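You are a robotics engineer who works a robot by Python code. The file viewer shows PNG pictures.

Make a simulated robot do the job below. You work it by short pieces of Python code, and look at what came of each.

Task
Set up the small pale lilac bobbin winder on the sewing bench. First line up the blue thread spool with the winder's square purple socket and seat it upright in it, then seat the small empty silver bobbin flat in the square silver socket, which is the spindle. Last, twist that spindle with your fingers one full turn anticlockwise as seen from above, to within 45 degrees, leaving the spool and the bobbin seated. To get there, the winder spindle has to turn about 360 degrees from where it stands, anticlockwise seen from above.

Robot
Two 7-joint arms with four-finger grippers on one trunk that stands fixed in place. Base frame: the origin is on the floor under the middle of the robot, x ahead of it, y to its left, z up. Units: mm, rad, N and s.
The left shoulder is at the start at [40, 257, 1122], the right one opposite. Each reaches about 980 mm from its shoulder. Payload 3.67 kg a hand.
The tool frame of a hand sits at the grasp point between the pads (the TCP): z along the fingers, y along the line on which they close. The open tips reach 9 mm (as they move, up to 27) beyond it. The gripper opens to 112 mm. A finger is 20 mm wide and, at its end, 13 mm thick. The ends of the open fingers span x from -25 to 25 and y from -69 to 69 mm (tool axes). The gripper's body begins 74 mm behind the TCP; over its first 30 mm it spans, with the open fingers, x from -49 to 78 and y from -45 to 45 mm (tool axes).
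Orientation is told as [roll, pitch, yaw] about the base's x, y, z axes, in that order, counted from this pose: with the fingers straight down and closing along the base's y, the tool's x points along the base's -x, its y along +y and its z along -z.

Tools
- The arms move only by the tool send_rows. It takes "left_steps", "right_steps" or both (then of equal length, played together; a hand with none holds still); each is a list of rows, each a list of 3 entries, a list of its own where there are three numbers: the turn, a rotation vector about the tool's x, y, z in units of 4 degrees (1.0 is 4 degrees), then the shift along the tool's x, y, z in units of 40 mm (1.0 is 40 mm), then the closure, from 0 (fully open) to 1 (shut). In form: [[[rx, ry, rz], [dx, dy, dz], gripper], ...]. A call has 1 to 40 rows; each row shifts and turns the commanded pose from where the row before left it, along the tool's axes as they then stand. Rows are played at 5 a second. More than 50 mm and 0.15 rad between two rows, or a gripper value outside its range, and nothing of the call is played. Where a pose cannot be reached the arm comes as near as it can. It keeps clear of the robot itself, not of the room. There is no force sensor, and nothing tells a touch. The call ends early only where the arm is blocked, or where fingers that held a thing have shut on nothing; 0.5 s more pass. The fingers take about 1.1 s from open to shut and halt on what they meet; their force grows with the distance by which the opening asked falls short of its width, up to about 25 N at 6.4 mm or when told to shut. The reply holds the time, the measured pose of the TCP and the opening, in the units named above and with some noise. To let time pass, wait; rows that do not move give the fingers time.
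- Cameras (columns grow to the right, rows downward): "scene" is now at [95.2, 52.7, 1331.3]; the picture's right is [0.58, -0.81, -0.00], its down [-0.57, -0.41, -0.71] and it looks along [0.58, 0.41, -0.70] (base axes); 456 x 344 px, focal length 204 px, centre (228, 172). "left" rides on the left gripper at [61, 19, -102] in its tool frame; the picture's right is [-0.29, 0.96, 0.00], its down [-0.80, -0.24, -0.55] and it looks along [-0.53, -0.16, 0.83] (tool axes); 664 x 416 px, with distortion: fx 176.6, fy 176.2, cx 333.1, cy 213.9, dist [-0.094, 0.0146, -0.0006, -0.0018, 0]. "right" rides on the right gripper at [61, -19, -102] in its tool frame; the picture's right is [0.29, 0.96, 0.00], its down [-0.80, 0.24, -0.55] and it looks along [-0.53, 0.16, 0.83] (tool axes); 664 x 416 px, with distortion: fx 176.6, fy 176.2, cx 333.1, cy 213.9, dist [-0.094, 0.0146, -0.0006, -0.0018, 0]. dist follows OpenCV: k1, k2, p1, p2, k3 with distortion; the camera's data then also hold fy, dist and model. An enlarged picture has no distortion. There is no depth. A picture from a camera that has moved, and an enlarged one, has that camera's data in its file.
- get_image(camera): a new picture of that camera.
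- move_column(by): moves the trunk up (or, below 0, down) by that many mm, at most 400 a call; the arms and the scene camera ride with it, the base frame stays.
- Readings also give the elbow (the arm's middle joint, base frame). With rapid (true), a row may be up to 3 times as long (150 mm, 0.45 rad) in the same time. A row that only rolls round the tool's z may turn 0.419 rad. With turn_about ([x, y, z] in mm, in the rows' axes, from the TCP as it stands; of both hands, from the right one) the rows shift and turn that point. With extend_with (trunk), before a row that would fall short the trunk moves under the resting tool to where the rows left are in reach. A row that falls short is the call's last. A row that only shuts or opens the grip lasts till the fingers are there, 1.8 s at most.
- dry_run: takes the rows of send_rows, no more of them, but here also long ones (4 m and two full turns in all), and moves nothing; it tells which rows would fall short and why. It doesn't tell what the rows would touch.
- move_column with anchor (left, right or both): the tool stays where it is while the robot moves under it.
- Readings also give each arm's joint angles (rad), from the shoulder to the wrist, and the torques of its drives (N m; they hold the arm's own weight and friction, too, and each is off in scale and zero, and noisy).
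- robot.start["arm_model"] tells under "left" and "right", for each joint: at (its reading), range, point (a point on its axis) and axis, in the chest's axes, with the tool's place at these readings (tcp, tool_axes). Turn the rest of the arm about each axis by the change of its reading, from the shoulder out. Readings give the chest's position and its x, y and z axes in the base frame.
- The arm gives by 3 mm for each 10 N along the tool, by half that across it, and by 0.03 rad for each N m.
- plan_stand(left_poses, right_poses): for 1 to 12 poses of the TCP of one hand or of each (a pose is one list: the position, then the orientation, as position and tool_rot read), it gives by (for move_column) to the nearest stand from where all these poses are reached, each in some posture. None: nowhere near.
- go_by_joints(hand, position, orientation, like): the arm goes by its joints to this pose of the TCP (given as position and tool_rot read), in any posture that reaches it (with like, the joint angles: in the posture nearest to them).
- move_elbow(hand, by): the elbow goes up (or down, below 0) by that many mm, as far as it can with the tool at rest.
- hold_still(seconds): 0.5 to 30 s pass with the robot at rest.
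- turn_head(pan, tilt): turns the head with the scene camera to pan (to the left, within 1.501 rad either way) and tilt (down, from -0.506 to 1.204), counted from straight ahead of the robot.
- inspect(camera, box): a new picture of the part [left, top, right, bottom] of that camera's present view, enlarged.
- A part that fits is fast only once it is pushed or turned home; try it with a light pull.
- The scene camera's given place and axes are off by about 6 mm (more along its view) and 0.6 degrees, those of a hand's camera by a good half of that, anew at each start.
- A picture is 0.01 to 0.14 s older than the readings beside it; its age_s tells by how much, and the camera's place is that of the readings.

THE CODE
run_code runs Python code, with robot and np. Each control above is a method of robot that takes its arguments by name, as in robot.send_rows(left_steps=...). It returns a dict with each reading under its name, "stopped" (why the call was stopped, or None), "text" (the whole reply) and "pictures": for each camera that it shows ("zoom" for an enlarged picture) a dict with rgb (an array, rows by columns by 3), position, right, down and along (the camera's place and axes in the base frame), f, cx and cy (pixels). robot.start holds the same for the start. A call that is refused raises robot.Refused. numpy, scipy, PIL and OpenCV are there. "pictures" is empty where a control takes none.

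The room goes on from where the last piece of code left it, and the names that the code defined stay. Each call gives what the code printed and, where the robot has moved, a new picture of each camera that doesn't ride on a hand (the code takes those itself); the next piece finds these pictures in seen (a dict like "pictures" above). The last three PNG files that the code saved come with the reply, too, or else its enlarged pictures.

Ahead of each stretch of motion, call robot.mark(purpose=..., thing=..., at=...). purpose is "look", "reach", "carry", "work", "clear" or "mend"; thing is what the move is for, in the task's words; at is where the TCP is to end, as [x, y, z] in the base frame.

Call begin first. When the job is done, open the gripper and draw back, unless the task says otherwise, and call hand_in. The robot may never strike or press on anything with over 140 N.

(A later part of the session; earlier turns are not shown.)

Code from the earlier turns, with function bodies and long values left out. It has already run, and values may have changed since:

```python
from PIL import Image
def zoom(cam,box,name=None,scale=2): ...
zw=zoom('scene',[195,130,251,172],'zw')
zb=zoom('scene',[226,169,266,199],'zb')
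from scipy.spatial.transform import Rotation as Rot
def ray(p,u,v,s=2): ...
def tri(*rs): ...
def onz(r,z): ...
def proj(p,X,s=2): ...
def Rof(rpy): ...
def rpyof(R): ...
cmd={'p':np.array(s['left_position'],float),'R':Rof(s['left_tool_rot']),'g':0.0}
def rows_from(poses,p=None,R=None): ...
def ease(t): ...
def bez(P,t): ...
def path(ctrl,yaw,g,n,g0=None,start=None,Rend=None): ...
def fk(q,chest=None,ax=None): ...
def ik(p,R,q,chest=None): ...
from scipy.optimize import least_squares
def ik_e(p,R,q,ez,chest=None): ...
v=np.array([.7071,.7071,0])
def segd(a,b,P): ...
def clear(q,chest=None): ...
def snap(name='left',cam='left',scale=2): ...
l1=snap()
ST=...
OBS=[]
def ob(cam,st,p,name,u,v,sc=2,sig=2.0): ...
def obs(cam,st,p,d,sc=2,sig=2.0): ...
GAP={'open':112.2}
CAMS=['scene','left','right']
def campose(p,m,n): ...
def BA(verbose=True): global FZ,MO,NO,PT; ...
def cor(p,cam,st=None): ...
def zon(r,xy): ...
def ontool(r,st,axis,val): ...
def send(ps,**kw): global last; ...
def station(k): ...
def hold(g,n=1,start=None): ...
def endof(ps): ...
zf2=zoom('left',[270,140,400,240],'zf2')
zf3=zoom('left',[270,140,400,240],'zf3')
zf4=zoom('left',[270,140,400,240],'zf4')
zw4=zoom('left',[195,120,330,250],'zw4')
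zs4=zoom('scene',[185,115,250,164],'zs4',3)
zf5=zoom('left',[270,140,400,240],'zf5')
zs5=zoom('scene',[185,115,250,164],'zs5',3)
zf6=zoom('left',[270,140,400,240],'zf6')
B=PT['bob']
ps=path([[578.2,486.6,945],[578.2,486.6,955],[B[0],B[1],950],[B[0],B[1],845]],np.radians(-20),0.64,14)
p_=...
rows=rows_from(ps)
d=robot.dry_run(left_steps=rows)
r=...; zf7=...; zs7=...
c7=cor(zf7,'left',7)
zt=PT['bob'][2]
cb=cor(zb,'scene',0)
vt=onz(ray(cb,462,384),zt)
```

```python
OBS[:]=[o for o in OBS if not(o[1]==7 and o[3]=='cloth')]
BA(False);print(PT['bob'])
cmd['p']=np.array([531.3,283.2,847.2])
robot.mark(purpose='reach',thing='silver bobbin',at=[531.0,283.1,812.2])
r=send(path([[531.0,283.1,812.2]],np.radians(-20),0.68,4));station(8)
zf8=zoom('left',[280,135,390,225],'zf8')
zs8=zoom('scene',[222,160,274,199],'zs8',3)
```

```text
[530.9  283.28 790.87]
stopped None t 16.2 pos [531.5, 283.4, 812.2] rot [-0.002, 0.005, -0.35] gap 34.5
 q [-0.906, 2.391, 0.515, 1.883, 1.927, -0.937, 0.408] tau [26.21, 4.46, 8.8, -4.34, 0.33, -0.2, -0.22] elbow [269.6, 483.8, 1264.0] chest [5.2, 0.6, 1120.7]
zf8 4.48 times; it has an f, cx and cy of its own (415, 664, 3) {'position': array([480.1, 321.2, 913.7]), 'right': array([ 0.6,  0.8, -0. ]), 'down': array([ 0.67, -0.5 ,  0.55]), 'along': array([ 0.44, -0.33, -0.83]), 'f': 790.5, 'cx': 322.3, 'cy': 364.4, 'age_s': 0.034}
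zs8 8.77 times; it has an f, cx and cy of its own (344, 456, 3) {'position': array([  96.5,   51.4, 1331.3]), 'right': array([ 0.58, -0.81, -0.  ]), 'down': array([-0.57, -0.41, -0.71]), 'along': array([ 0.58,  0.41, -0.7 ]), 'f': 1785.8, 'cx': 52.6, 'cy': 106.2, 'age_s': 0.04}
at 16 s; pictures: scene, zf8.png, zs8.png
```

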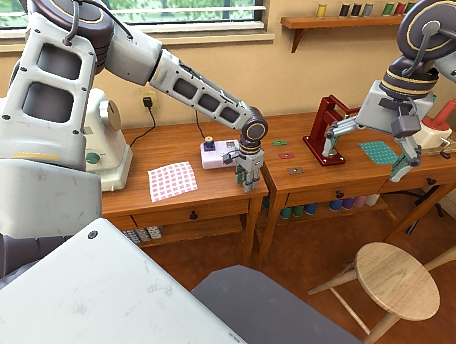

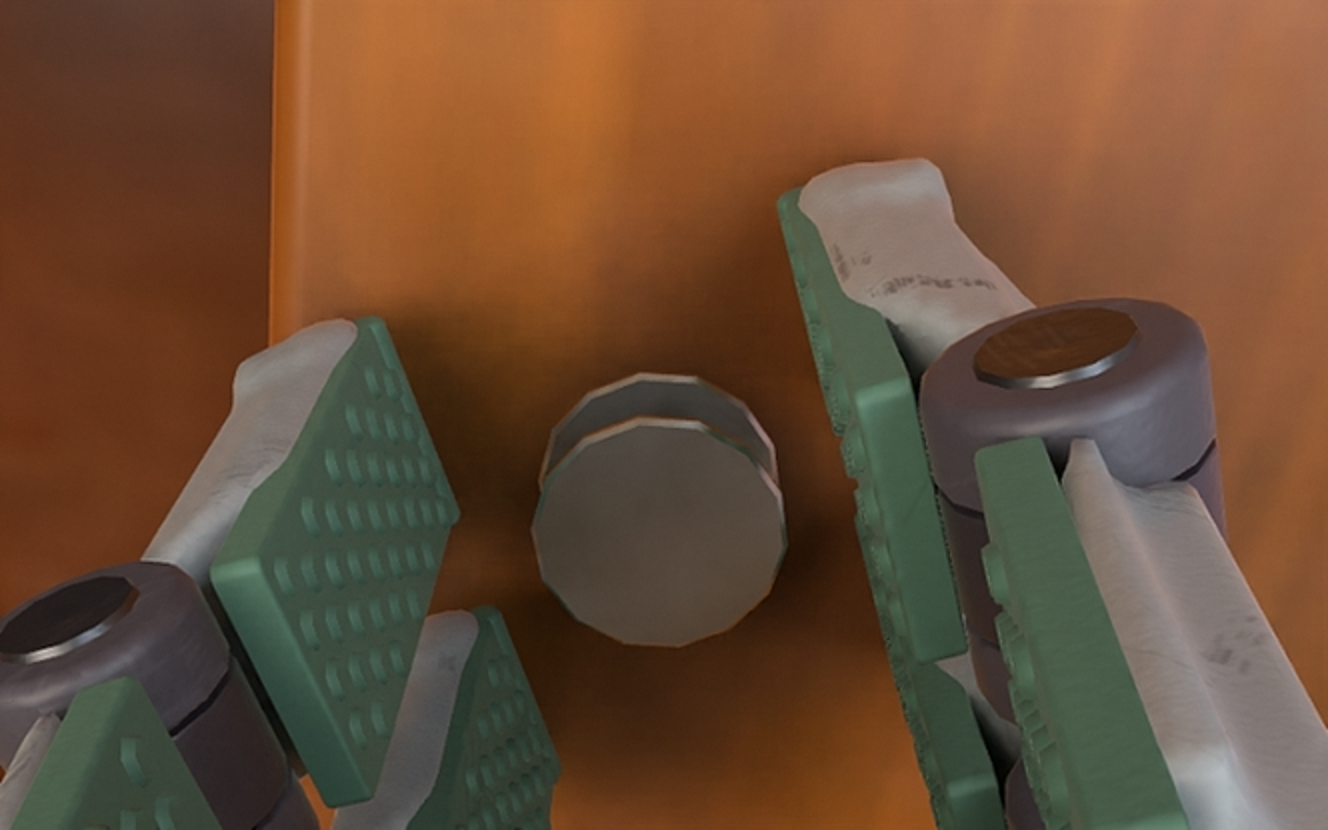

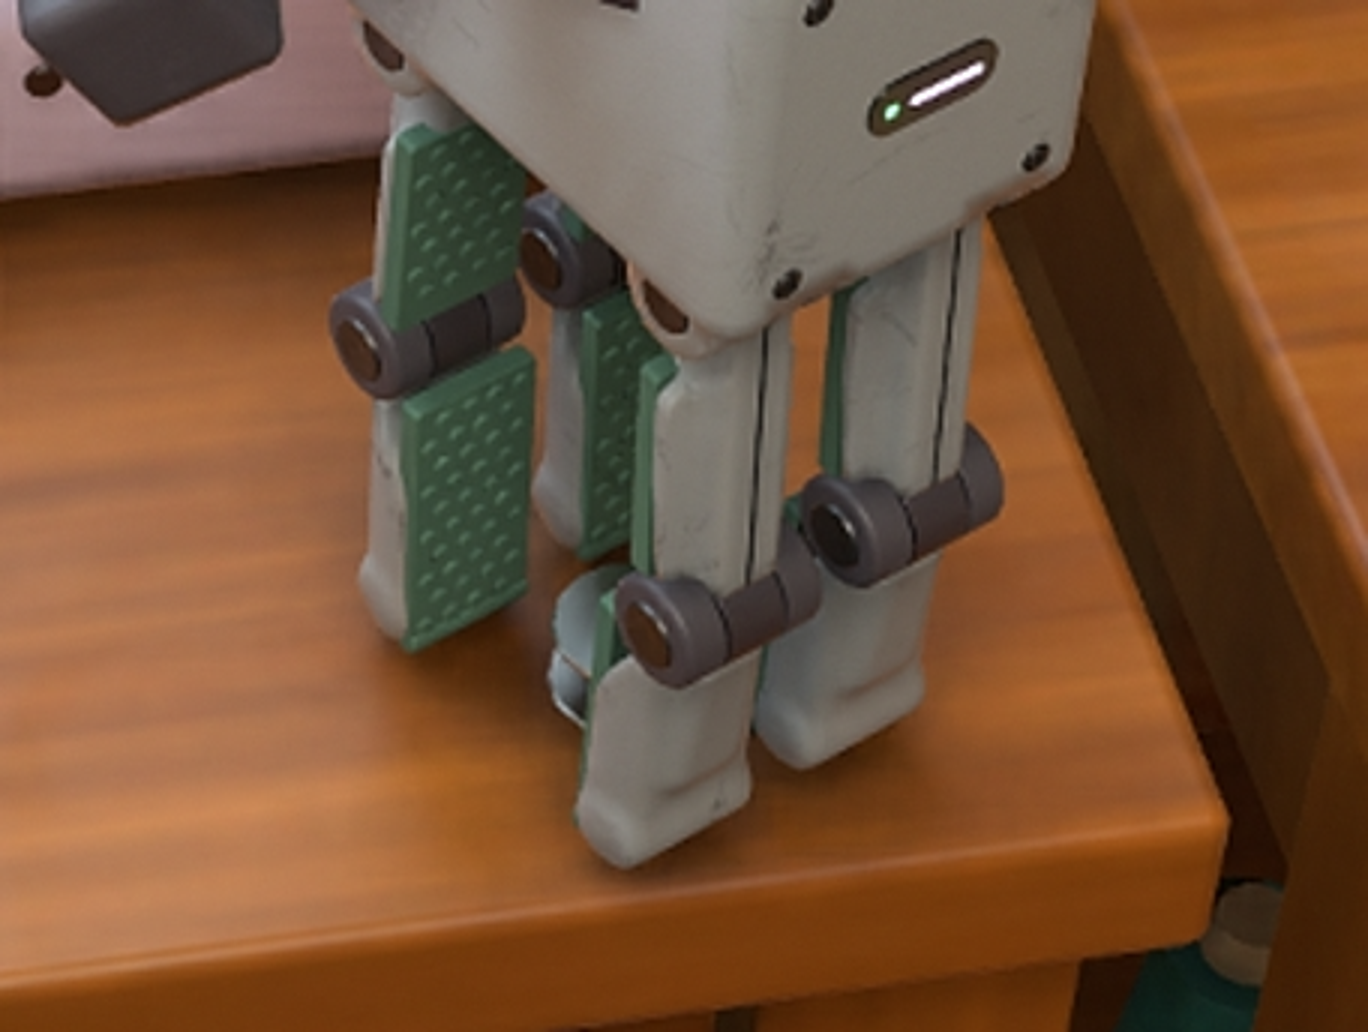

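```python
def Cof(p):
    C=np.c_[p['right'],p['down'],p['along']];U,_,Vt=np.linalg.svd(C);return U@Vt
PICS={0:left0,1:l1,2:zf2,3:zf3,4:zf4,5:zf5,6:zf6,7:zf7,8:zf8}
Ct=Rot.from_matrix([ST[k][1].T@Cof(p) for k,p in PICS.items()]).mean().as_matrix()
ct=np.mean([ST[k][1].T@(p['position']-ST[k][0]) for k,p in PICS.items()],0);print(ct)
ct=np.array([61,19,-102.2])
def station2(k,p):
    R=Cof(p)@Ct.T; ST[k]=(p['position']-R@ct,R)
for k,p in PICS.items(): station2(k,p); print(k,ST[k][0],rpyof(ST[k][1])*1000)
GAP['g34']=34.5
obs('left',8,zf8,{'bob':(659,537)},sig=2)
obs('left',8,zf8,{('F',25,-1,'g34'):(382,315),('F',5,-1,'g34'):(461,516),('F',-5,-1,'g34'):(498,605),('F',-25,-1,'g34'):(563,771),('F',25,1,'g34'):(776,197)},sig=3)
obs('scene',8,zs8,{('F',25,1,'g34'):(412,656),('F',5,1,'g34'):(527,594),('F',-5,1,'g34'):(585,563)},3,3)
BA()
print('bob in tool',ST[8][1].T@(PT['bob']-ST[8][0]))
c4=cor(zw4,'left',4)
zS=np.mean([PT['S'+x][2] for x in ['FL','FR','BR','BL']])
ifr=onz(ray(c4,560,458),zS);ibr=onz(ray(c4,642,578),zS);print(np.linalg.norm(ifr-ibr),zon(ray(c4,576,454),ifr),zon(ray(c4,652,571),ibr))
c4=cor(zw,'scene',0)
a=onz(ray(c4,576,197),zS);print(zon(ray(c4,576,209),a))
```

```text
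[  61.08   18.95 -102.43]
0 [ 419.45  571.63 1154.1 ] [-2.13  2.3  -0.86]
1 [467.25 617.29 895.63] [ -0.75   1.37 784.44]
2 [468.01 615.94 824.7 ] [  0.79   4.69 784.04]
3 [468.74 616.35 824.9 ] [  0.9   -0.27 784.77]
4 [577.79 485.71 896.84] [ -0.94   2.86 783.34]
5 [578.22 486.27 875.79] [ -0.11   0.16 783.49]
6 [578.34 486.22 875.71] [  1.49   1.08 783.52]
7 [530.91 283.64 847.36] [  -0.25    0.74 -349.92]
8 [530.34 282.43 811.23] [  -2.01    5.08 -349.82]
rms 0.44155601075018314 max 1.4360552457091444
scene [ 0.36 -1.72  1.89 -0.61 -1.02  2.79] [2.48 2.63 1.62 3.52 3.28 1.66]
left [-1.17  1.61 -3.93  1.35 -4.25 -3.77] [0.29 0.39 0.57 1.73 1.88 1.39]
right [-3.16 -1.76 -0.44  5.22 -0.46  3.47] [1.59 1.85 2.16 4.02 2.8  2.45]
{'g27': array([27.01, -0.28]), 'g34': array([27.12,  0.28]), 'g41': array([26.95,  0.35]), 'g56': array([25.69,  0.32]), 'open': array([9.07, 0.12])} {'g27': array([0.69, 0.17]), 'g34': array([0.66, 0.15]), 'g41': array([0.65, 0.14]), 'g56': array([0.64, 0.15]), 'open': array([0.49, 0.21])}
PBL [577.87 516.36 841.71] [0.5  0.37 0.82]
PBR [608.35 486.   840.81] [0.57 0.4  0.84]
PFL [546.95 485.33 841.73] [0.37 0.33 0.75]
PFR [577.58 455.19 841.04] [0.43 0.33 0.77]
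SBL [637.64 448.45 838.28] [0.65 0.42 0.88]
SBR [660.6  425.6  837.76] [0.7  0.43 0.9 ]
SFL [614.61 425.62 838.14] [0.57 0.39 0.84]
SFR [637.71 402.77 837.84] [0.63 0.41 0.87]
bob [530.06 283.25 790.99] [0.43 0.3  1.03]
btn [571.92 416.61 836.04] [0.44 0.35 0.78]
cloth [504.9  544.43 780.54] [0.44 0.4  0.87]
spool [466.77 615.68 821.68] [0.35 0.34 0.84]
spool4 [577.07 485.79 895.26] [0.75 0.56 1.22]
bob in tool [ 0.44  0.72 20.24]
26.04879470324699 (np.float64(834.2159313730651), np.float64(1.3342400922217306)) (np.float64(834.7525052566377), np.float64(0.7140023376685487))
(np.float64(834.3343416438058), np.float64(0.016920392667229053))
at 16 s; pictures: none, as the robot has not moved
```

```python
r=send(hold(1.0))
zf9=zoom('left',[280,135,390,225],'zf9');station2(9,zf9)
zs9=zoom('scene',[222,160,274,199],'zs9',3)
```

```text
stopped None t 17.0 pos [531.8, 282.5, 811.4] rot [-0.002, 0.005, -0.35] gap 20.6
 q [-0.908, 2.389, 0.515, 1.881, 1.929, -0.935, 0.405] tau [26.32, 4.97, 9.54, -4.59, 0.41, -0.29, -0.11] elbow [268.4, 486.8, 1264.4] chest [5.2, 0.6, 1120.7]
zf9 4.48 times; it has an f, cx and cy of its own (415, 664, 3) {'position': array([480.3, 322. , 914.1]), 'right': array([ 0.6,  0.8, -0. ]), 'down': array([ 0.67, -0.5 ,  0.55]), 'along': array([ 0.44, -0.33, -0.83]), 'f': 790.5, 'cx': 322.3, 'cy': 364.4, 'age_s': 0.032}
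zs9 8.77 times; it has an f, cx and cy of its own (344, 456, 3) {'position': array([  96.4,   51.4, 1331.3]), 'right': array([ 0.58, -0.81, -0.  ]), 'down': array([-0.57, -0.41, -0.71]), 'along': array([ 0.58,  0.41, -0.7 ]), 'f': 1785.8, 'cx': 52.6, 'cy': 106.2, 'age_s': 0.038}
at 17 s; pictures: scene, zf9.png, zs9.png
```

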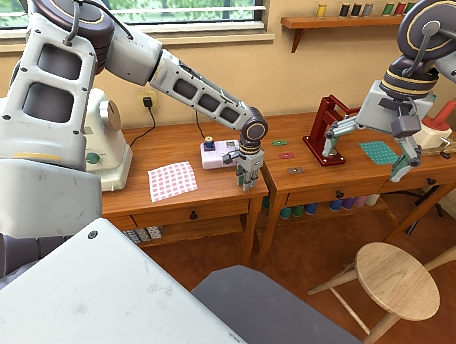

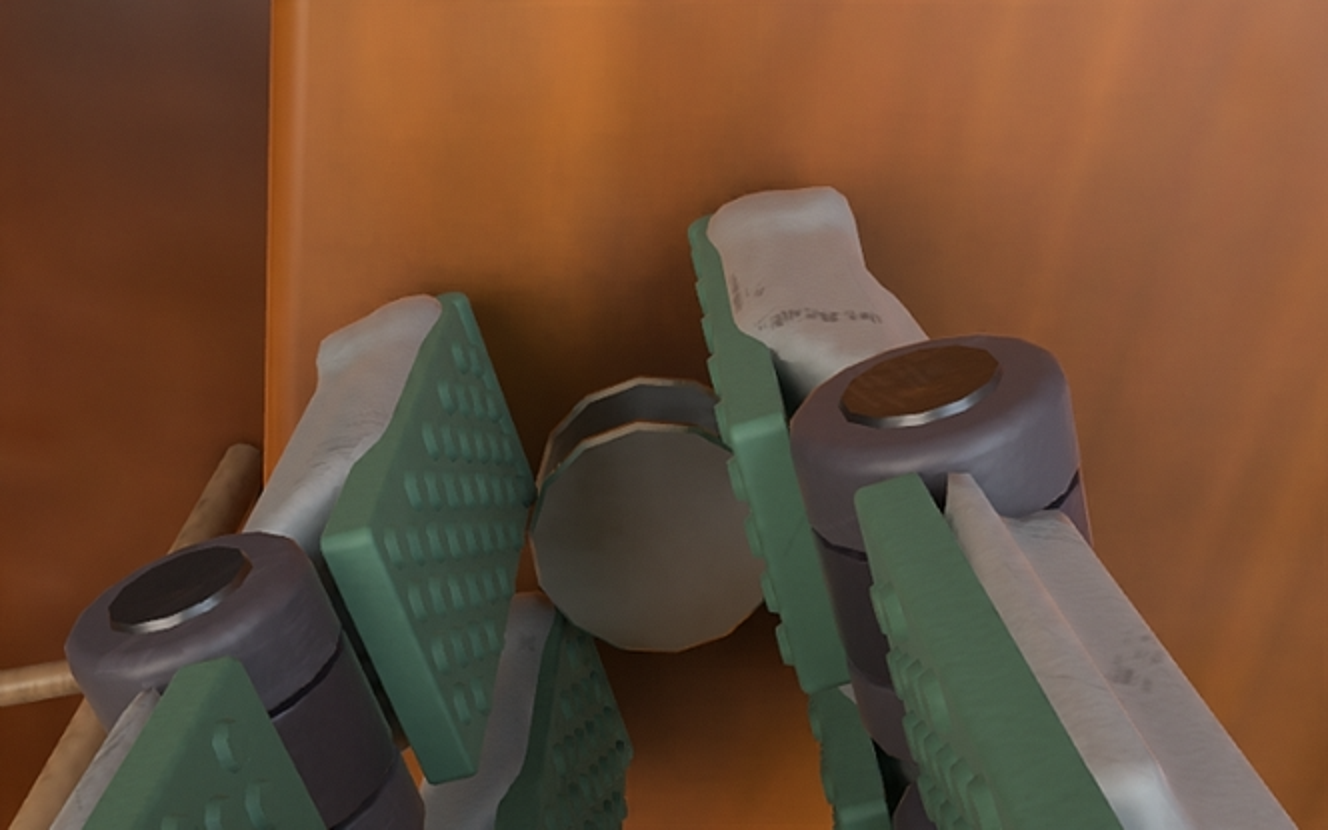

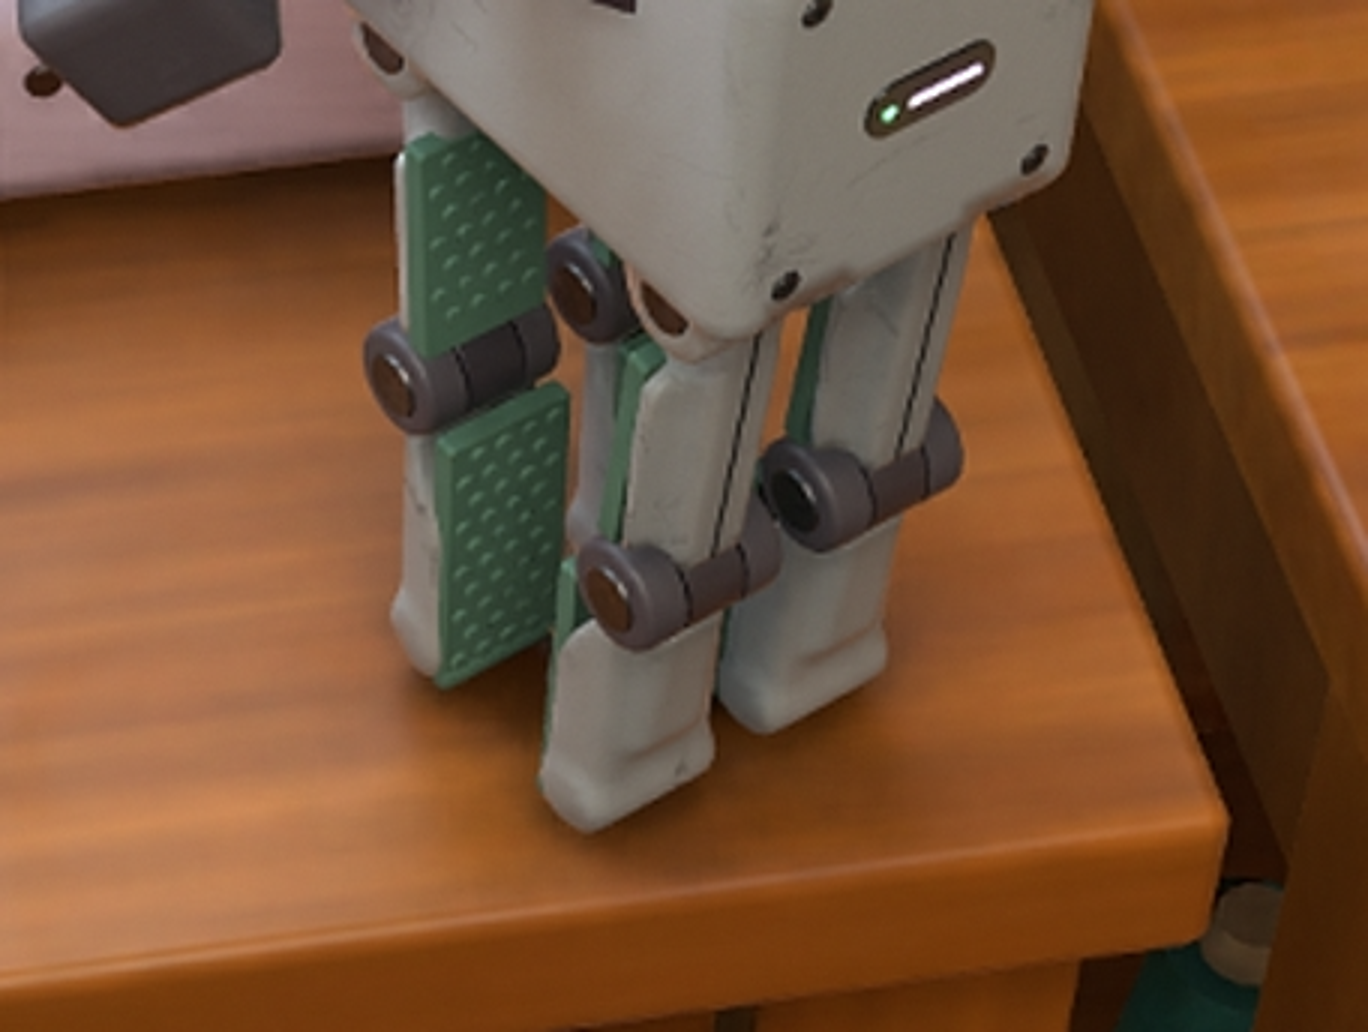

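```python
def trap(t,a=0.2):
    vm=1/(1-a)
    if t<a: return vm*t*t/(2*a)
    if t>1-a: return 1-vm*(1-t)**2/(2*a)
    return vm*(t-a/2)
smooth=ease
ease=trap
Sc=np.mean([PT['S'+x] for x in ['FL','FR','BR','BL']],0);print(Sc)
ps=path([[531,283.1,930],[Sc[0],Sc[1],935],[Sc[0],Sc[1],882]],np.radians(-135),1.0,18)
ease=smooth
for p_,R_,_ in ps: print(p_,round(p_@v),np.degrees(rpyof(R_))[2].round())
rows=rows_from(ps);print(max(np.linalg.norm(x[0])*np.radians(4) for x in rows),max(np.linalg.norm(x[1])*40 for x in rows))
d=robot.dry_run(left_steps=rows);print(d['text'])
if 'every row' in d['text']:
    robot.mark(purpose='carry',thing='silver bobbin',at=[float(Sc[0]),float(Sc[1]),866.5])
    r=send(ps);print([l for l in r['text'].split('\n') if 'allow' in l])
    zf10=zoom('left',[280,135,390,225],'zf10');station2(10,zf10);print(ST[10][0])
    zs10=zoom('scene',[205,120,257,159],'zs10',3)
```

```text
[637.64 425.61 838.  ]
[531.01 283.12 814.6 ] 576 -21.0
[531.24 283.43 821.8 ] 576 -24.0
[532.29 284.82 833.69] 578 -30.0
[535.14 288.63 849.41] 582 -38.0
[539.94 295.05 864.72] 590 -46.0
[546.43 303.72 878.19] 601 -54.0
[554.26 314.18 889.51] 614 -62.0
[563.07 325.95 898.61] 629 -70.0
[572.56 338.63 905.56] 644 -77.0
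[582.49 351.91 910.48] 661 -85.0
[592.71 365.57 913.4 ] 678 -93.0
[603.06 379.4  914.29] 695 -101.0
[613.39 393.2  912.9 ] 712 -109.0
[623.42 406.61 908.63] 728 -117.0
[631.98 418.05 900.66] 742 -125.0
[636.42 423.98 891.32] 750 -131.0
[637.57 425.51 884.4 ] 752 -134.0
[637.64 425.61 882.  ] 752 -135.0
0.13938393331899193 17.29983381464839
every row is in reach
stopped None t 21.0 pos [638.5, 426.4, 878.7] rot [-0.001, -0.003, -2.353] gap 20.6
 q [-1.025, 2.272, 0.702, 1.403, 2.004, -1.227, -2.046] tau [29.63, 6.03, 10.39, -5.5, 0.33, -0.06, -0.19] elbow [261.2, 513.0, 1227.6] chest [5.5, 1.0, 1120.9]
["left joints allow a turn about the tool's z of: [0.873, -5.236]"]
zf10 4.48 times; it has an f, cx and cy of its own (415, 664, 3) {'position': array([694.2, 456.6, 982. ]), 'right': array([ 0.48, -0.88, -0.  ]), 'down': array([-0.73, -0.4 ,  0.56]), 'along': array([-0.49, -0.26, -0.83]), 'f': 790.5, 'cx': 322.3, 'cy': 364.4, 'age_s': 0.022}
[637.58 426.83 879.85]
zs10 8.77 times; it has an f, cx and cy of its own (344, 456, 3) {'position': array([  96.8,   51.9, 1331.4]), 'right': array([ 0.58, -0.81, -0.  ]), 'down': array([-0.57, -0.41, -0.71]), 'along': array([ 0.58,  0.41, -0.7 ]), 'f': 1785.8, 'cx': 201.7, 'cy': 457.0, 'age_s': 0.028}
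at 21 s; pictures: scene, zf10.png, zs10.png
```

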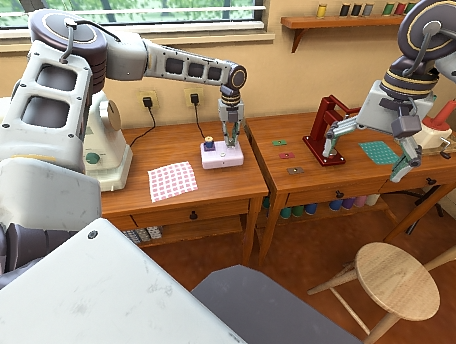

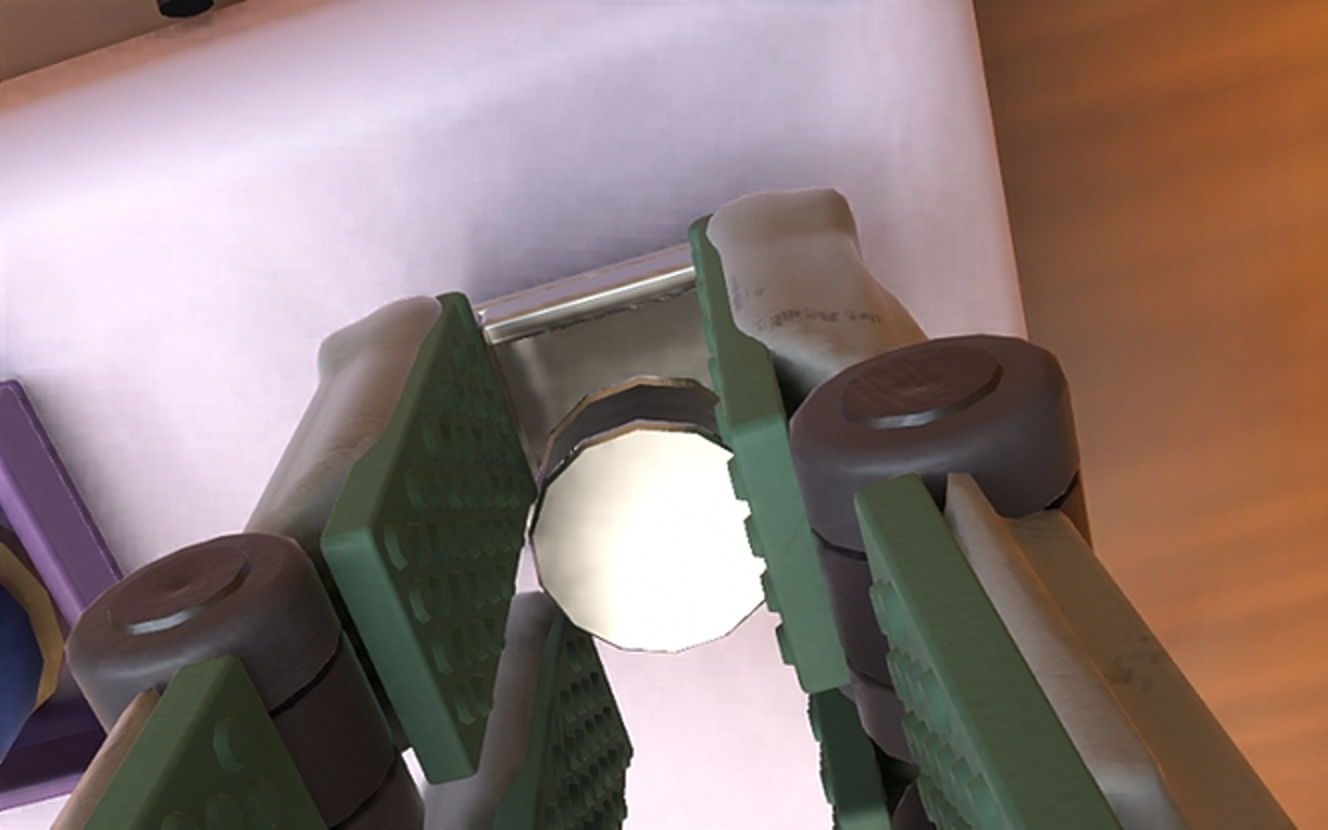

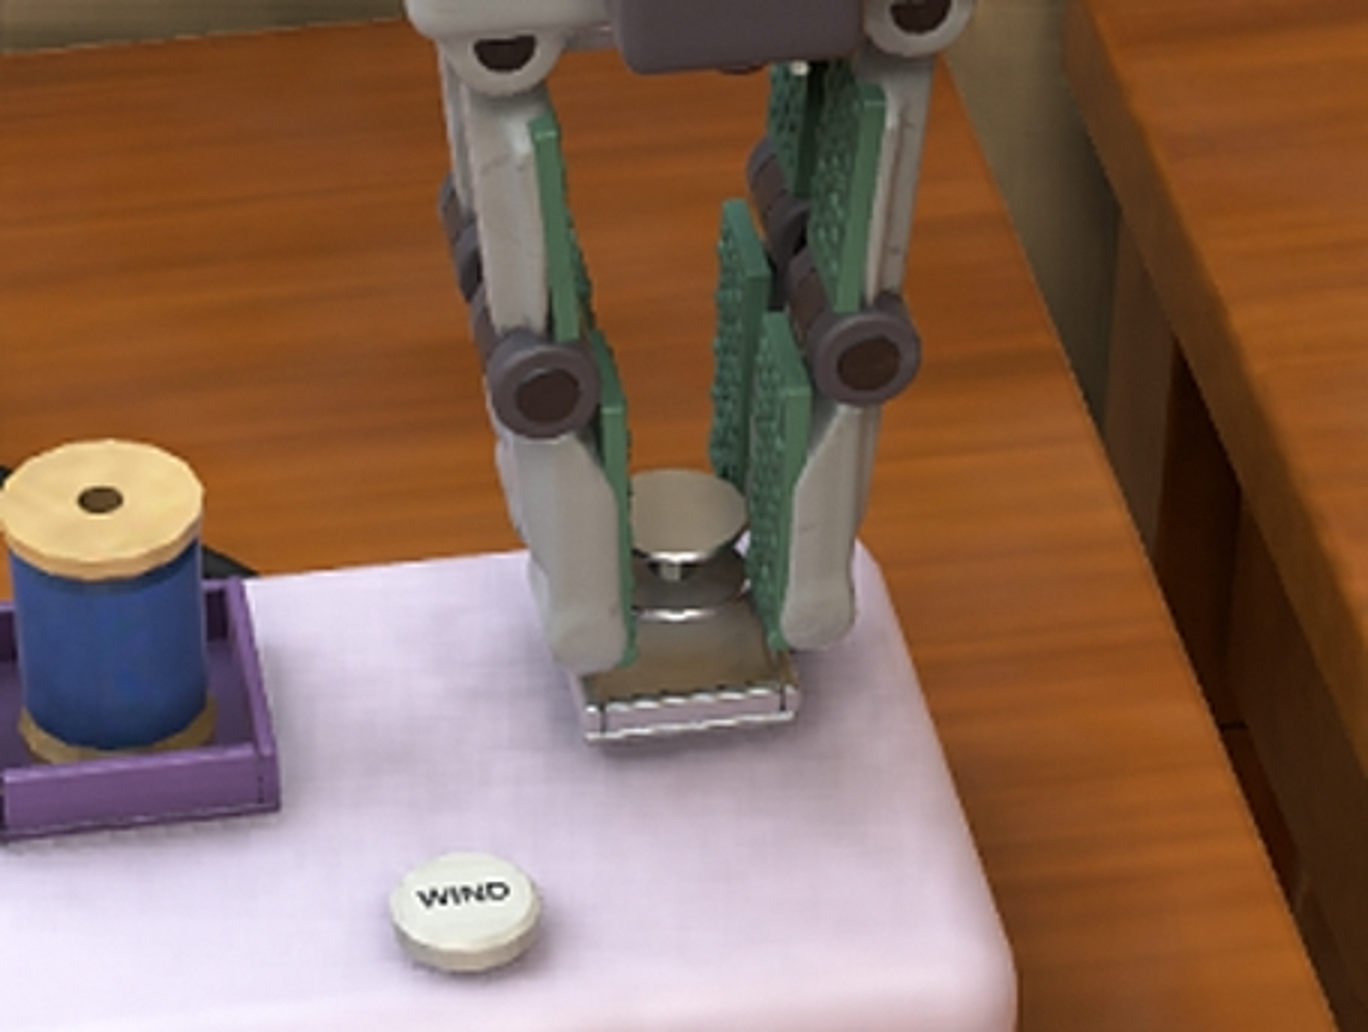

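```python
from PIL import ImageDraw
def overlay(p,pc,polys,name,sc=2):
    im=Image.fromarray(p['rgb']);im=im.resize((im.width*sc,im.height*sc),Image.BICUBIC);d=ImageDraw.Draw(im)
    for P,col in polys:
        pts=[tuple(proj(pc,X,sc)) for X in P]; d.line(pts+[pts[0]],fill=col,width=1)
    im.save(name+'.png')
def sq(c,h,z,yaw=np.radians(45)):
    a=np.array([np.cos(yaw),np.sin(yaw),0]);b=np.array([-a[1],a[0],0]);c=np.array([c[0],c[1],z])
    return [c+h*(i*a+j*b) for i,j in [(1,1),(1,-1),(-1,-1),(-1,1)]]
def circ(c,r): return [np.array(c)+r*np.array([np.cos(t),np.sin(t),0]) for t in np.linspace(0,2*np.pi,40)]
zg10=zoom('left',[302,160,362,205]);zt10=zoom('scene',[220,135,244,153])
zx10=zoom('left',[190,110,400,260],'zx10')
p,R=ST[10]
polys=[(sq(Sc,16.15,838),'red'),(sq(Sc,13.1,838),'yellow'),(sq(Sc,16.15,831.6),'cyan'),(circ(p+R@[0,0,20.4],11.5),'lime'),(circ(p+R@[0,0,32.4],11.5),'lime')]
overlay(zg10,cor(zg10,'left'),polys,'o1');overlay(zt10,cor(zt10,'scene'),polys,'o2',3)
```

```text
None 9.07 times; it has an f, cx and cy of its own (415, 664, 3) {'position': array([694.2, 456.6, 982. ]), 'right': array([ 0.48, -0.88, -0.  ]), 'down': array([-0.73, -0.4 ,  0.56]), 'along': array([-0.49, -0.26, -0.83]), 'f': 1602.2, 'cx': 341.3, 'cy': 496.1, 'age_s': 0.022}
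None 16.00 times; it has an f, cx and cy of its own (344, 456, 3) {'position': array([  96.8,   51.9, 1331.4]), 'right': array([ 0.58, -0.81, -0.  ]), 'down': array([-0.57, -0.41, -0.71]), 'along': array([ 0.58,  0.41, -0.7 ]), 'f': 3258.2, 'cx': 164.0, 'cy': 620.0, 'age_s': 0.028}
zx10 2.54 times; it has an f, cx and cy of its own (415, 664, 3) {'position': array([694.2, 456.6, 982. ]), 'right': array([ 0.48, -0.88, -0.  ]), 'down': array([-0.73, -0.4 ,  0.56]), 'along': array([-0.49, -0.26, -0.83]), 'f': 448.0, 'cx': 441.1, 'cy': 289.2, 'age_s': 0.022}
at 21 s; pictures: zx10.png, o1.png, o2.png
```

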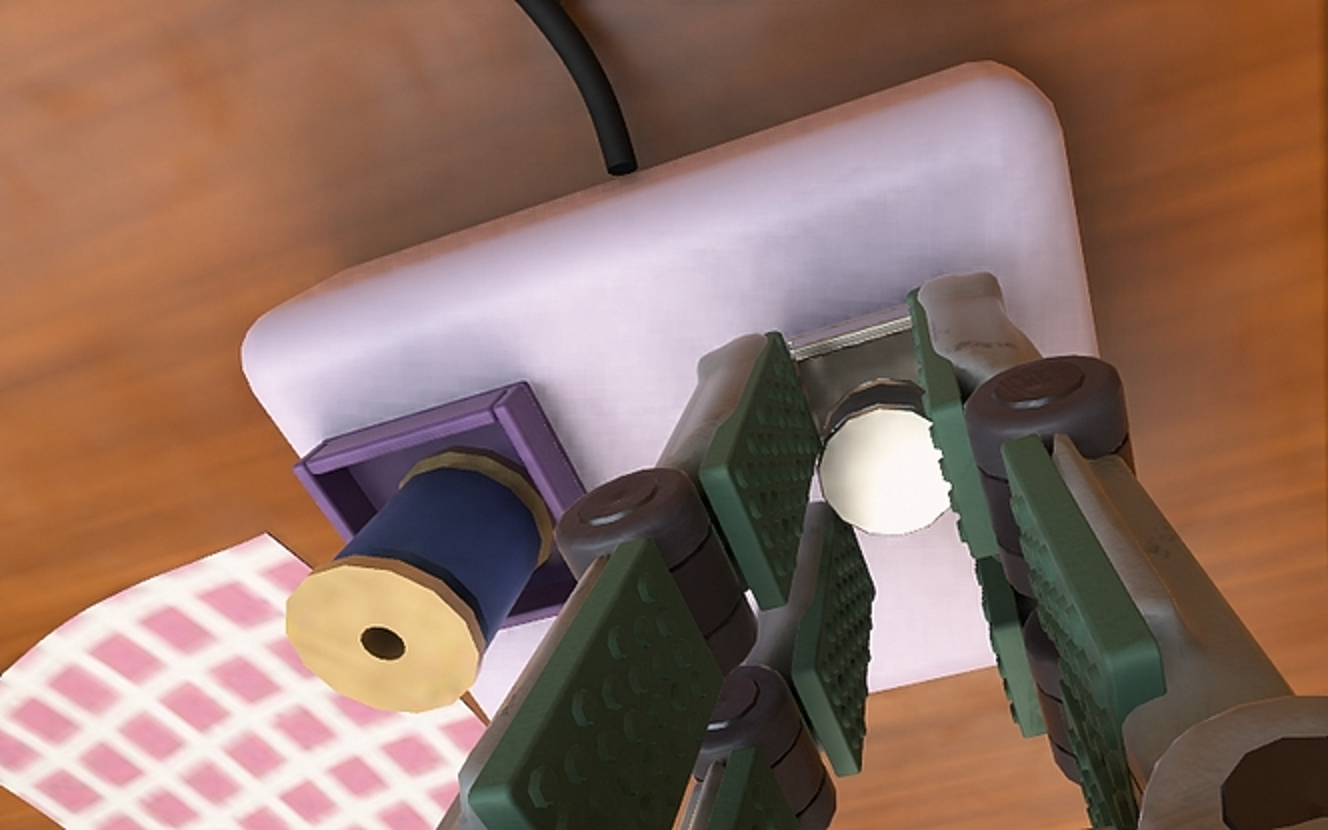

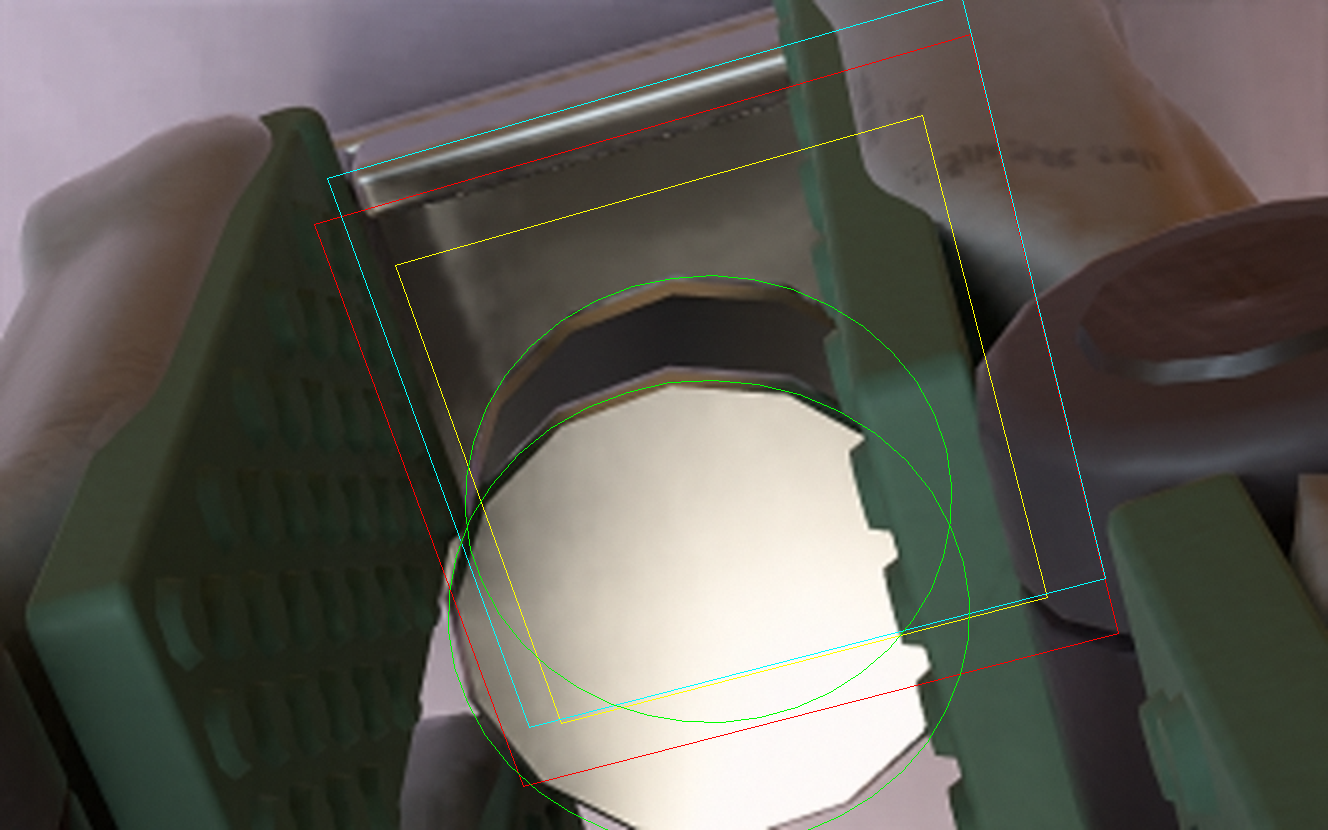

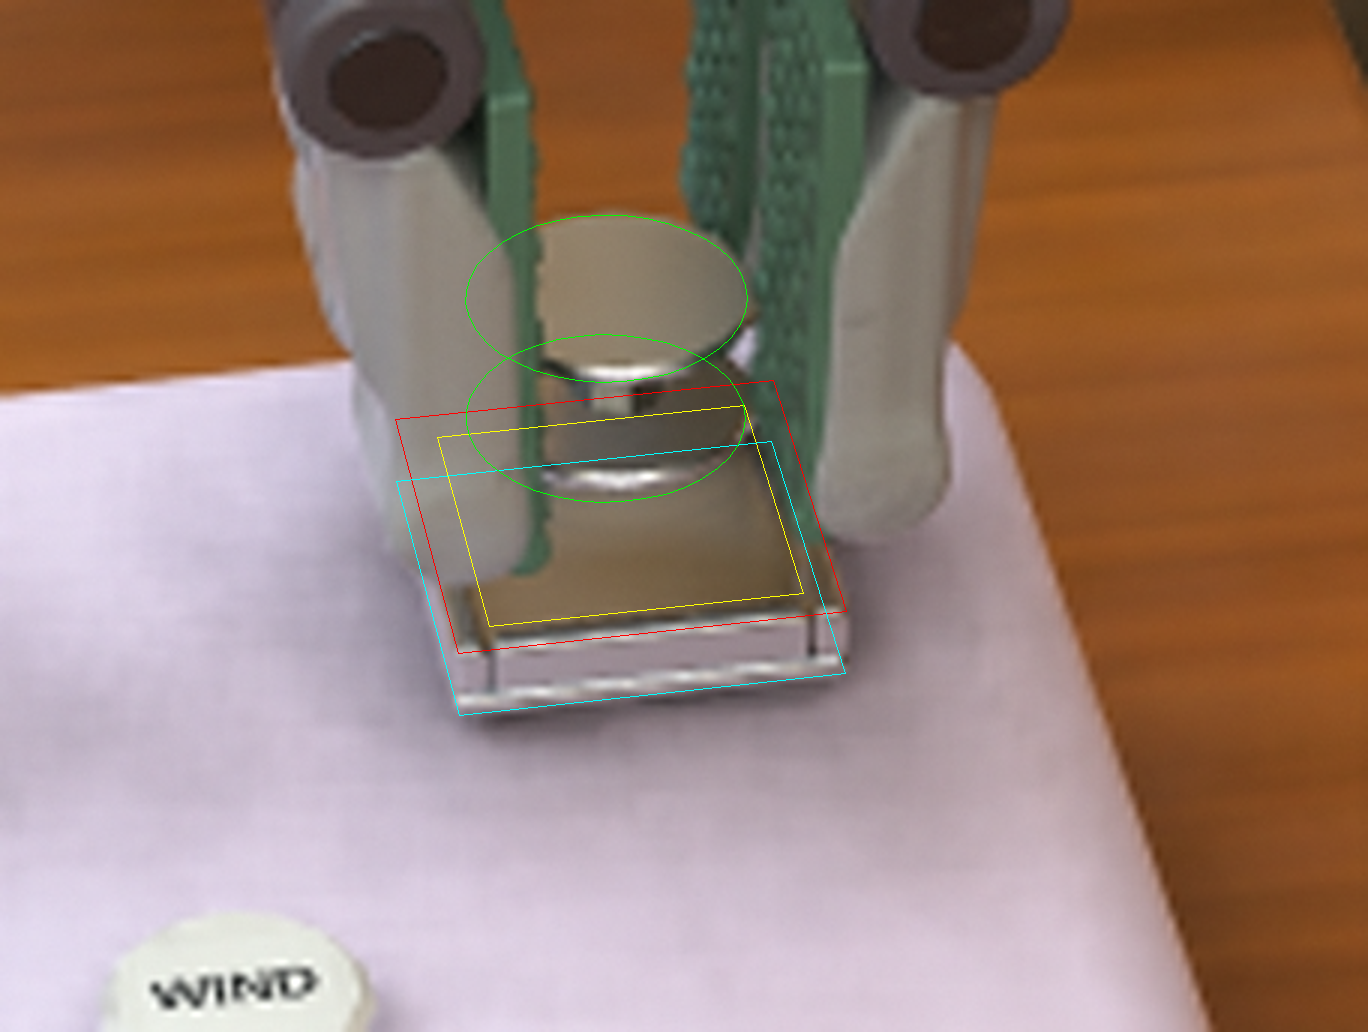

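```python
GAP['g20']=20.6
obs('left',10,zx10,{'PBL':(293,470),'PBR':(507,402),'spool5':(382,643),'cloth':(267,533)},sig=2)
obs('left',10,zg10,{'bob10':(709,609),'SBLi':(373,218)},sig=4)
obs('left',10,zf10,{('F',25,-1,'g20'):(465,291),('F',5,-1,'g20'):(538,494),('F',-25,-1,'g20'):(634,750),('F',25,1,'g20'):(686,225)},sig=3)
obs('scene',10,zs10,{'spool5':(100,499),'btn':(463,893),'PFR':(278,753),'PBR':(243,576)},3,2.5)
obs('scene',10,zt10,{'bob10':(616,294),'SFL':(455,651),'SFR':(851,609),('F',-25,-1,'g20'):(547,573),('F',-25,1,'g20'):(806,546)},3,4)
def BA2(verbose=True):
    global MO,NO,PT,FZ,SK,TP
    def issock(n): return isinstance(n,str) and n[0] in 'PS'
    names=sorted({o[3] for o in OBS if isinstance(o[3],str) and not issock(o[3])})
    keys=sorted({(o[0],o[1]) for o in OBS}); gk=sorted(GAP)
    X0=[]
    for nme in names: X0+=list(tri(*[ray(cor(o[2],o[0]),o[4],o[5],1) for o in OBS if o[3]==nme])[0])
    x0=np.r_[np.zeros(18+6*len(keys)),np.ravel([[9 if k=='open' else 26,0] for k in gk]),X0,[577.7,485.7,841.3,21.6,637.6,425.6,838,16.15,45]]
    lp={o[1]:o[2] for o in OBS if o[0]=='left'}
    def un(x):
        i=18+6*len(keys)
        return ({c:x[6*j:6*j+6] for j,c in enumerate(CAMS)},{k:x[18+6*j:24+6*j] for j,k in enumerate(keys)},{k:x[i+2*j:i+2*j+2] for j,k in enumerate(gk)},{n:x[i+2*len(gk)+3*j:i+2*len(gk)+3*j+3] for j,n in enumerate(names)},x[-9:])
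    def tools(N):
        T={}
        for st,p in lp.items():
            o,C=campose(p,np.zeros(6),N[('left',st)]);R=C@Ct.T;T[st]=(o-R@ct,R)
        return T
    def f(x):
        M,N,F,P,K=un(x);res=[];T=tools(N);cache={}
        a_=np.array([np.cos(np.radians(K[8])),np.sin(np.radians(K[8])),0]);b_=np.array([-a_[1],a_[0],0])
        for cam,st,p,nme,a,b,sg in OBS:
            if (cam,st) not in cache: cache[(cam,st)]=campose(p,M[cam],N[(cam,st)])
            o,C=cache[(cam,st)]
            if issock(nme):
                k=K[:4] if nme[0]=='P' else K[4:8];h=k[3]-(3 if nme[-1]=='i' else 0)
                X=k[:3]+h*((1 if nme[1]=='B' else -1)*a_+(1 if nme[2]=='L' else -1)*b_)
            elif isinstance(nme,str):X=P[nme]
            else: X=T[st][0]+T[st][1]@np.array([nme[1],nme[2]*(GAP[nme[3]]/2+F[nme[3]][1]),F[nme[3]][0]])
            w=C.T@(X-o)
            res+=[(p['cx']+p['f']*w[0]/w[2]-a)/sg,(p['cy']+p['f']*w[1]/w[2]-b)/sg]
        for c in CAMS: res+=list(M[c]/((1 if c=='scene' else .55)*np.array([4,4,6,7,7,7])))
        for k in keys: res+=list(N[k]/(np.array([.7,.7,.7,1.5,1.5,1.5]) if k[0]!='scene' else np.array([.2,.2,.2,.7,.7,.7])))
        res.append((F['open'][0]-9)/0.5)
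        for k in gk:
            res.append(F[k][1]/0.7)
            if 20<GAP[k]<42: res.append((F[k][0]-26.8)/0.7)
        return np.array(res)
    r=least_squares(f,x0,loss='soft_l1',f_scale=1.5,max_nfev=15)
    MO,NO,FZ,PT,SK=un(r.x);TP=tools(NO)
    if verbose:
        print('rms',np.sqrt(np.mean(r.fun**2)),'max',np.abs(r.fun).max())
        print(MO);print(FZ);print(PT);print(SK)
        for k in TP: print(k,TP[k][0],NO[('left',k)])
        for i,o in enumerate(OBS):
            if np.abs(r.fun[2*i:2*i+2]).max()>2: print('  big',o[0],o[1],o[3],r.fun[2*i:2*i+2])
BA2()
print('offset socket-bobbin',SK[4:7]-PT['bob10'])
```

```text
rms 0.5237114936371888 max 3.062108500814702
{'scene': array([-0.14, -1.56,  1.77,  0.21, -0.39,  0.85]), 'left': array([-1.45,  1.51, -4.23, -0.29, -2.38, -3.83]), 'right': array([-1.83, -1.69,  0.29,  1.58, -0.68,  0.92])}
{'g20': array([27.06, -0.3 ]), 'g27': array([27.03, -0.26]), 'g34': array([26.91,  0.28]), 'g41': array([26.67,  0.37]), 'g56': array([25.49,  0.33]), 'open': array([8.98, 0.19])}
{'bob': array([530.32, 283.42, 791.37]), 'bob10': array([637.49, 426.33, 860.7 ]), 'btn': array([572.13, 417.22, 836.15]), 'cloth': array([505.22, 544.74, 780.25]), 'spool': array([466.9 , 616.01, 821.22]), 'spool4': array([577.22, 486.44, 895.49]), 'spool5': array([577.41, 486.07, 873.63])}
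[577.81 486.14 841.29  21.6  638.02 426.29 838.12  16.19  45.1 ]
0 [ 419.12  571.59 1153.56] [-0.1  -0.47  0.29  0.65 -0.27 -0.04]
1 [467.26 617.34 895.64] [ 0.11 -0.03  0.01 -0.44 -0.6  -0.91]
2 [468.09 615.99 824.38] [ 0.01 -0.09  0.32  0.03  0.01  0.01]
4 [577.88 486.68 897.17] [ 0.79  0.58  0.02 -0.42  0.2  -0.19]
7 [531.02 283.52 847.22] [-0.03  0.04  0.21 -0.16  0.   -0.05]
8 [531.13 282.71 811.54] [ 0.66  0.53 -0.   -0.27  0.3  -0.01]
10 [636.64 425.78 880.36] [ 0.46  1.35  0.31 -0.41  0.08  0.15]
  big scene 10 ('F', -25, 1, 'g20') [-3.06  0.02]
offset socket-bobbin [  0.52  -0.04 -22.58]
at 21 s; pictures: none, as the robot has not moved
```

```python
cmd['p']=np.array([637.4,426.2,880.2])
robot.mark(purpose='carry',thing='silver bobbin',at=[638.0,426.3,864.8])
r=send(path([[638.0,426.3,864.0]],np.radians(-135),1.0,5))
zg11=zoom('left',[302,160,362,205],'zg11');station2(11,zg11);print(ST[11][0])
zt11=zoom('scene',[220,135,244,153],'zt11',3)
zx11=zoom('left',[190,110,400,260],'zx11')
```

```text
stopped None t 22.4 pos [637.4, 426.4, 865.8] rot [0.0, -0.003, -2.359] gap 20.6
 q [-1.051, 2.276, 0.702, 1.398, 2.0, -1.203, -2.054] tau [25.02, 5.7, 8.92, -5.72, 0.32, 0.25, -0.14] elbow [264.4, 510.8, 1223.9] chest [4.5, 0.9, 1120.6]
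zg11 9.07 times; it has an f, cx and cy of its own (415, 664, 3) {'position': array([693.8, 457.7, 968.3]), 'right': array([ 0.47, -0.88, -0.  ]), 'down': array([-0.73, -0.39,  0.56]), 'along': array([-0.49, -0.26, -0.83]), 'f': 1602.2, 'cx': 341.3, 'cy': 496.1, 'age_s': 0.035}
[636.87 428.27 866.22]
zt11 16.00 times; it has an f, cx and cy of its own (344, 456, 3) {'position': array([  95.6,   51.4, 1331.6]), 'right': array([ 0.58, -0.81, -0.  ]), 'down': array([-0.57, -0.41, -0.71]), 'along': array([ 0.58,  0.41, -0.7 ]), 'f': 3258.2, 'cx': 164.0, 'cy': 620.0, 'age_s': 0.042}
zx11 2.54 times; it has an f, cx and cy of its own (415, 664, 3) {'position': array([693.8, 457.7, 968.3]), 'right': array([ 0.47, -0.88, -0.  ]), 'down': array([-0.73, -0.39,  0.56]), 'along': array([-0.49, -0.26, -0.83]), 'f': 448.0, 'cx': 441.1, 'cy': 289.2, 'age_s': 0.035}
at 22 s; pictures: scene, zg11.png, zt11.png, zx11.png
```

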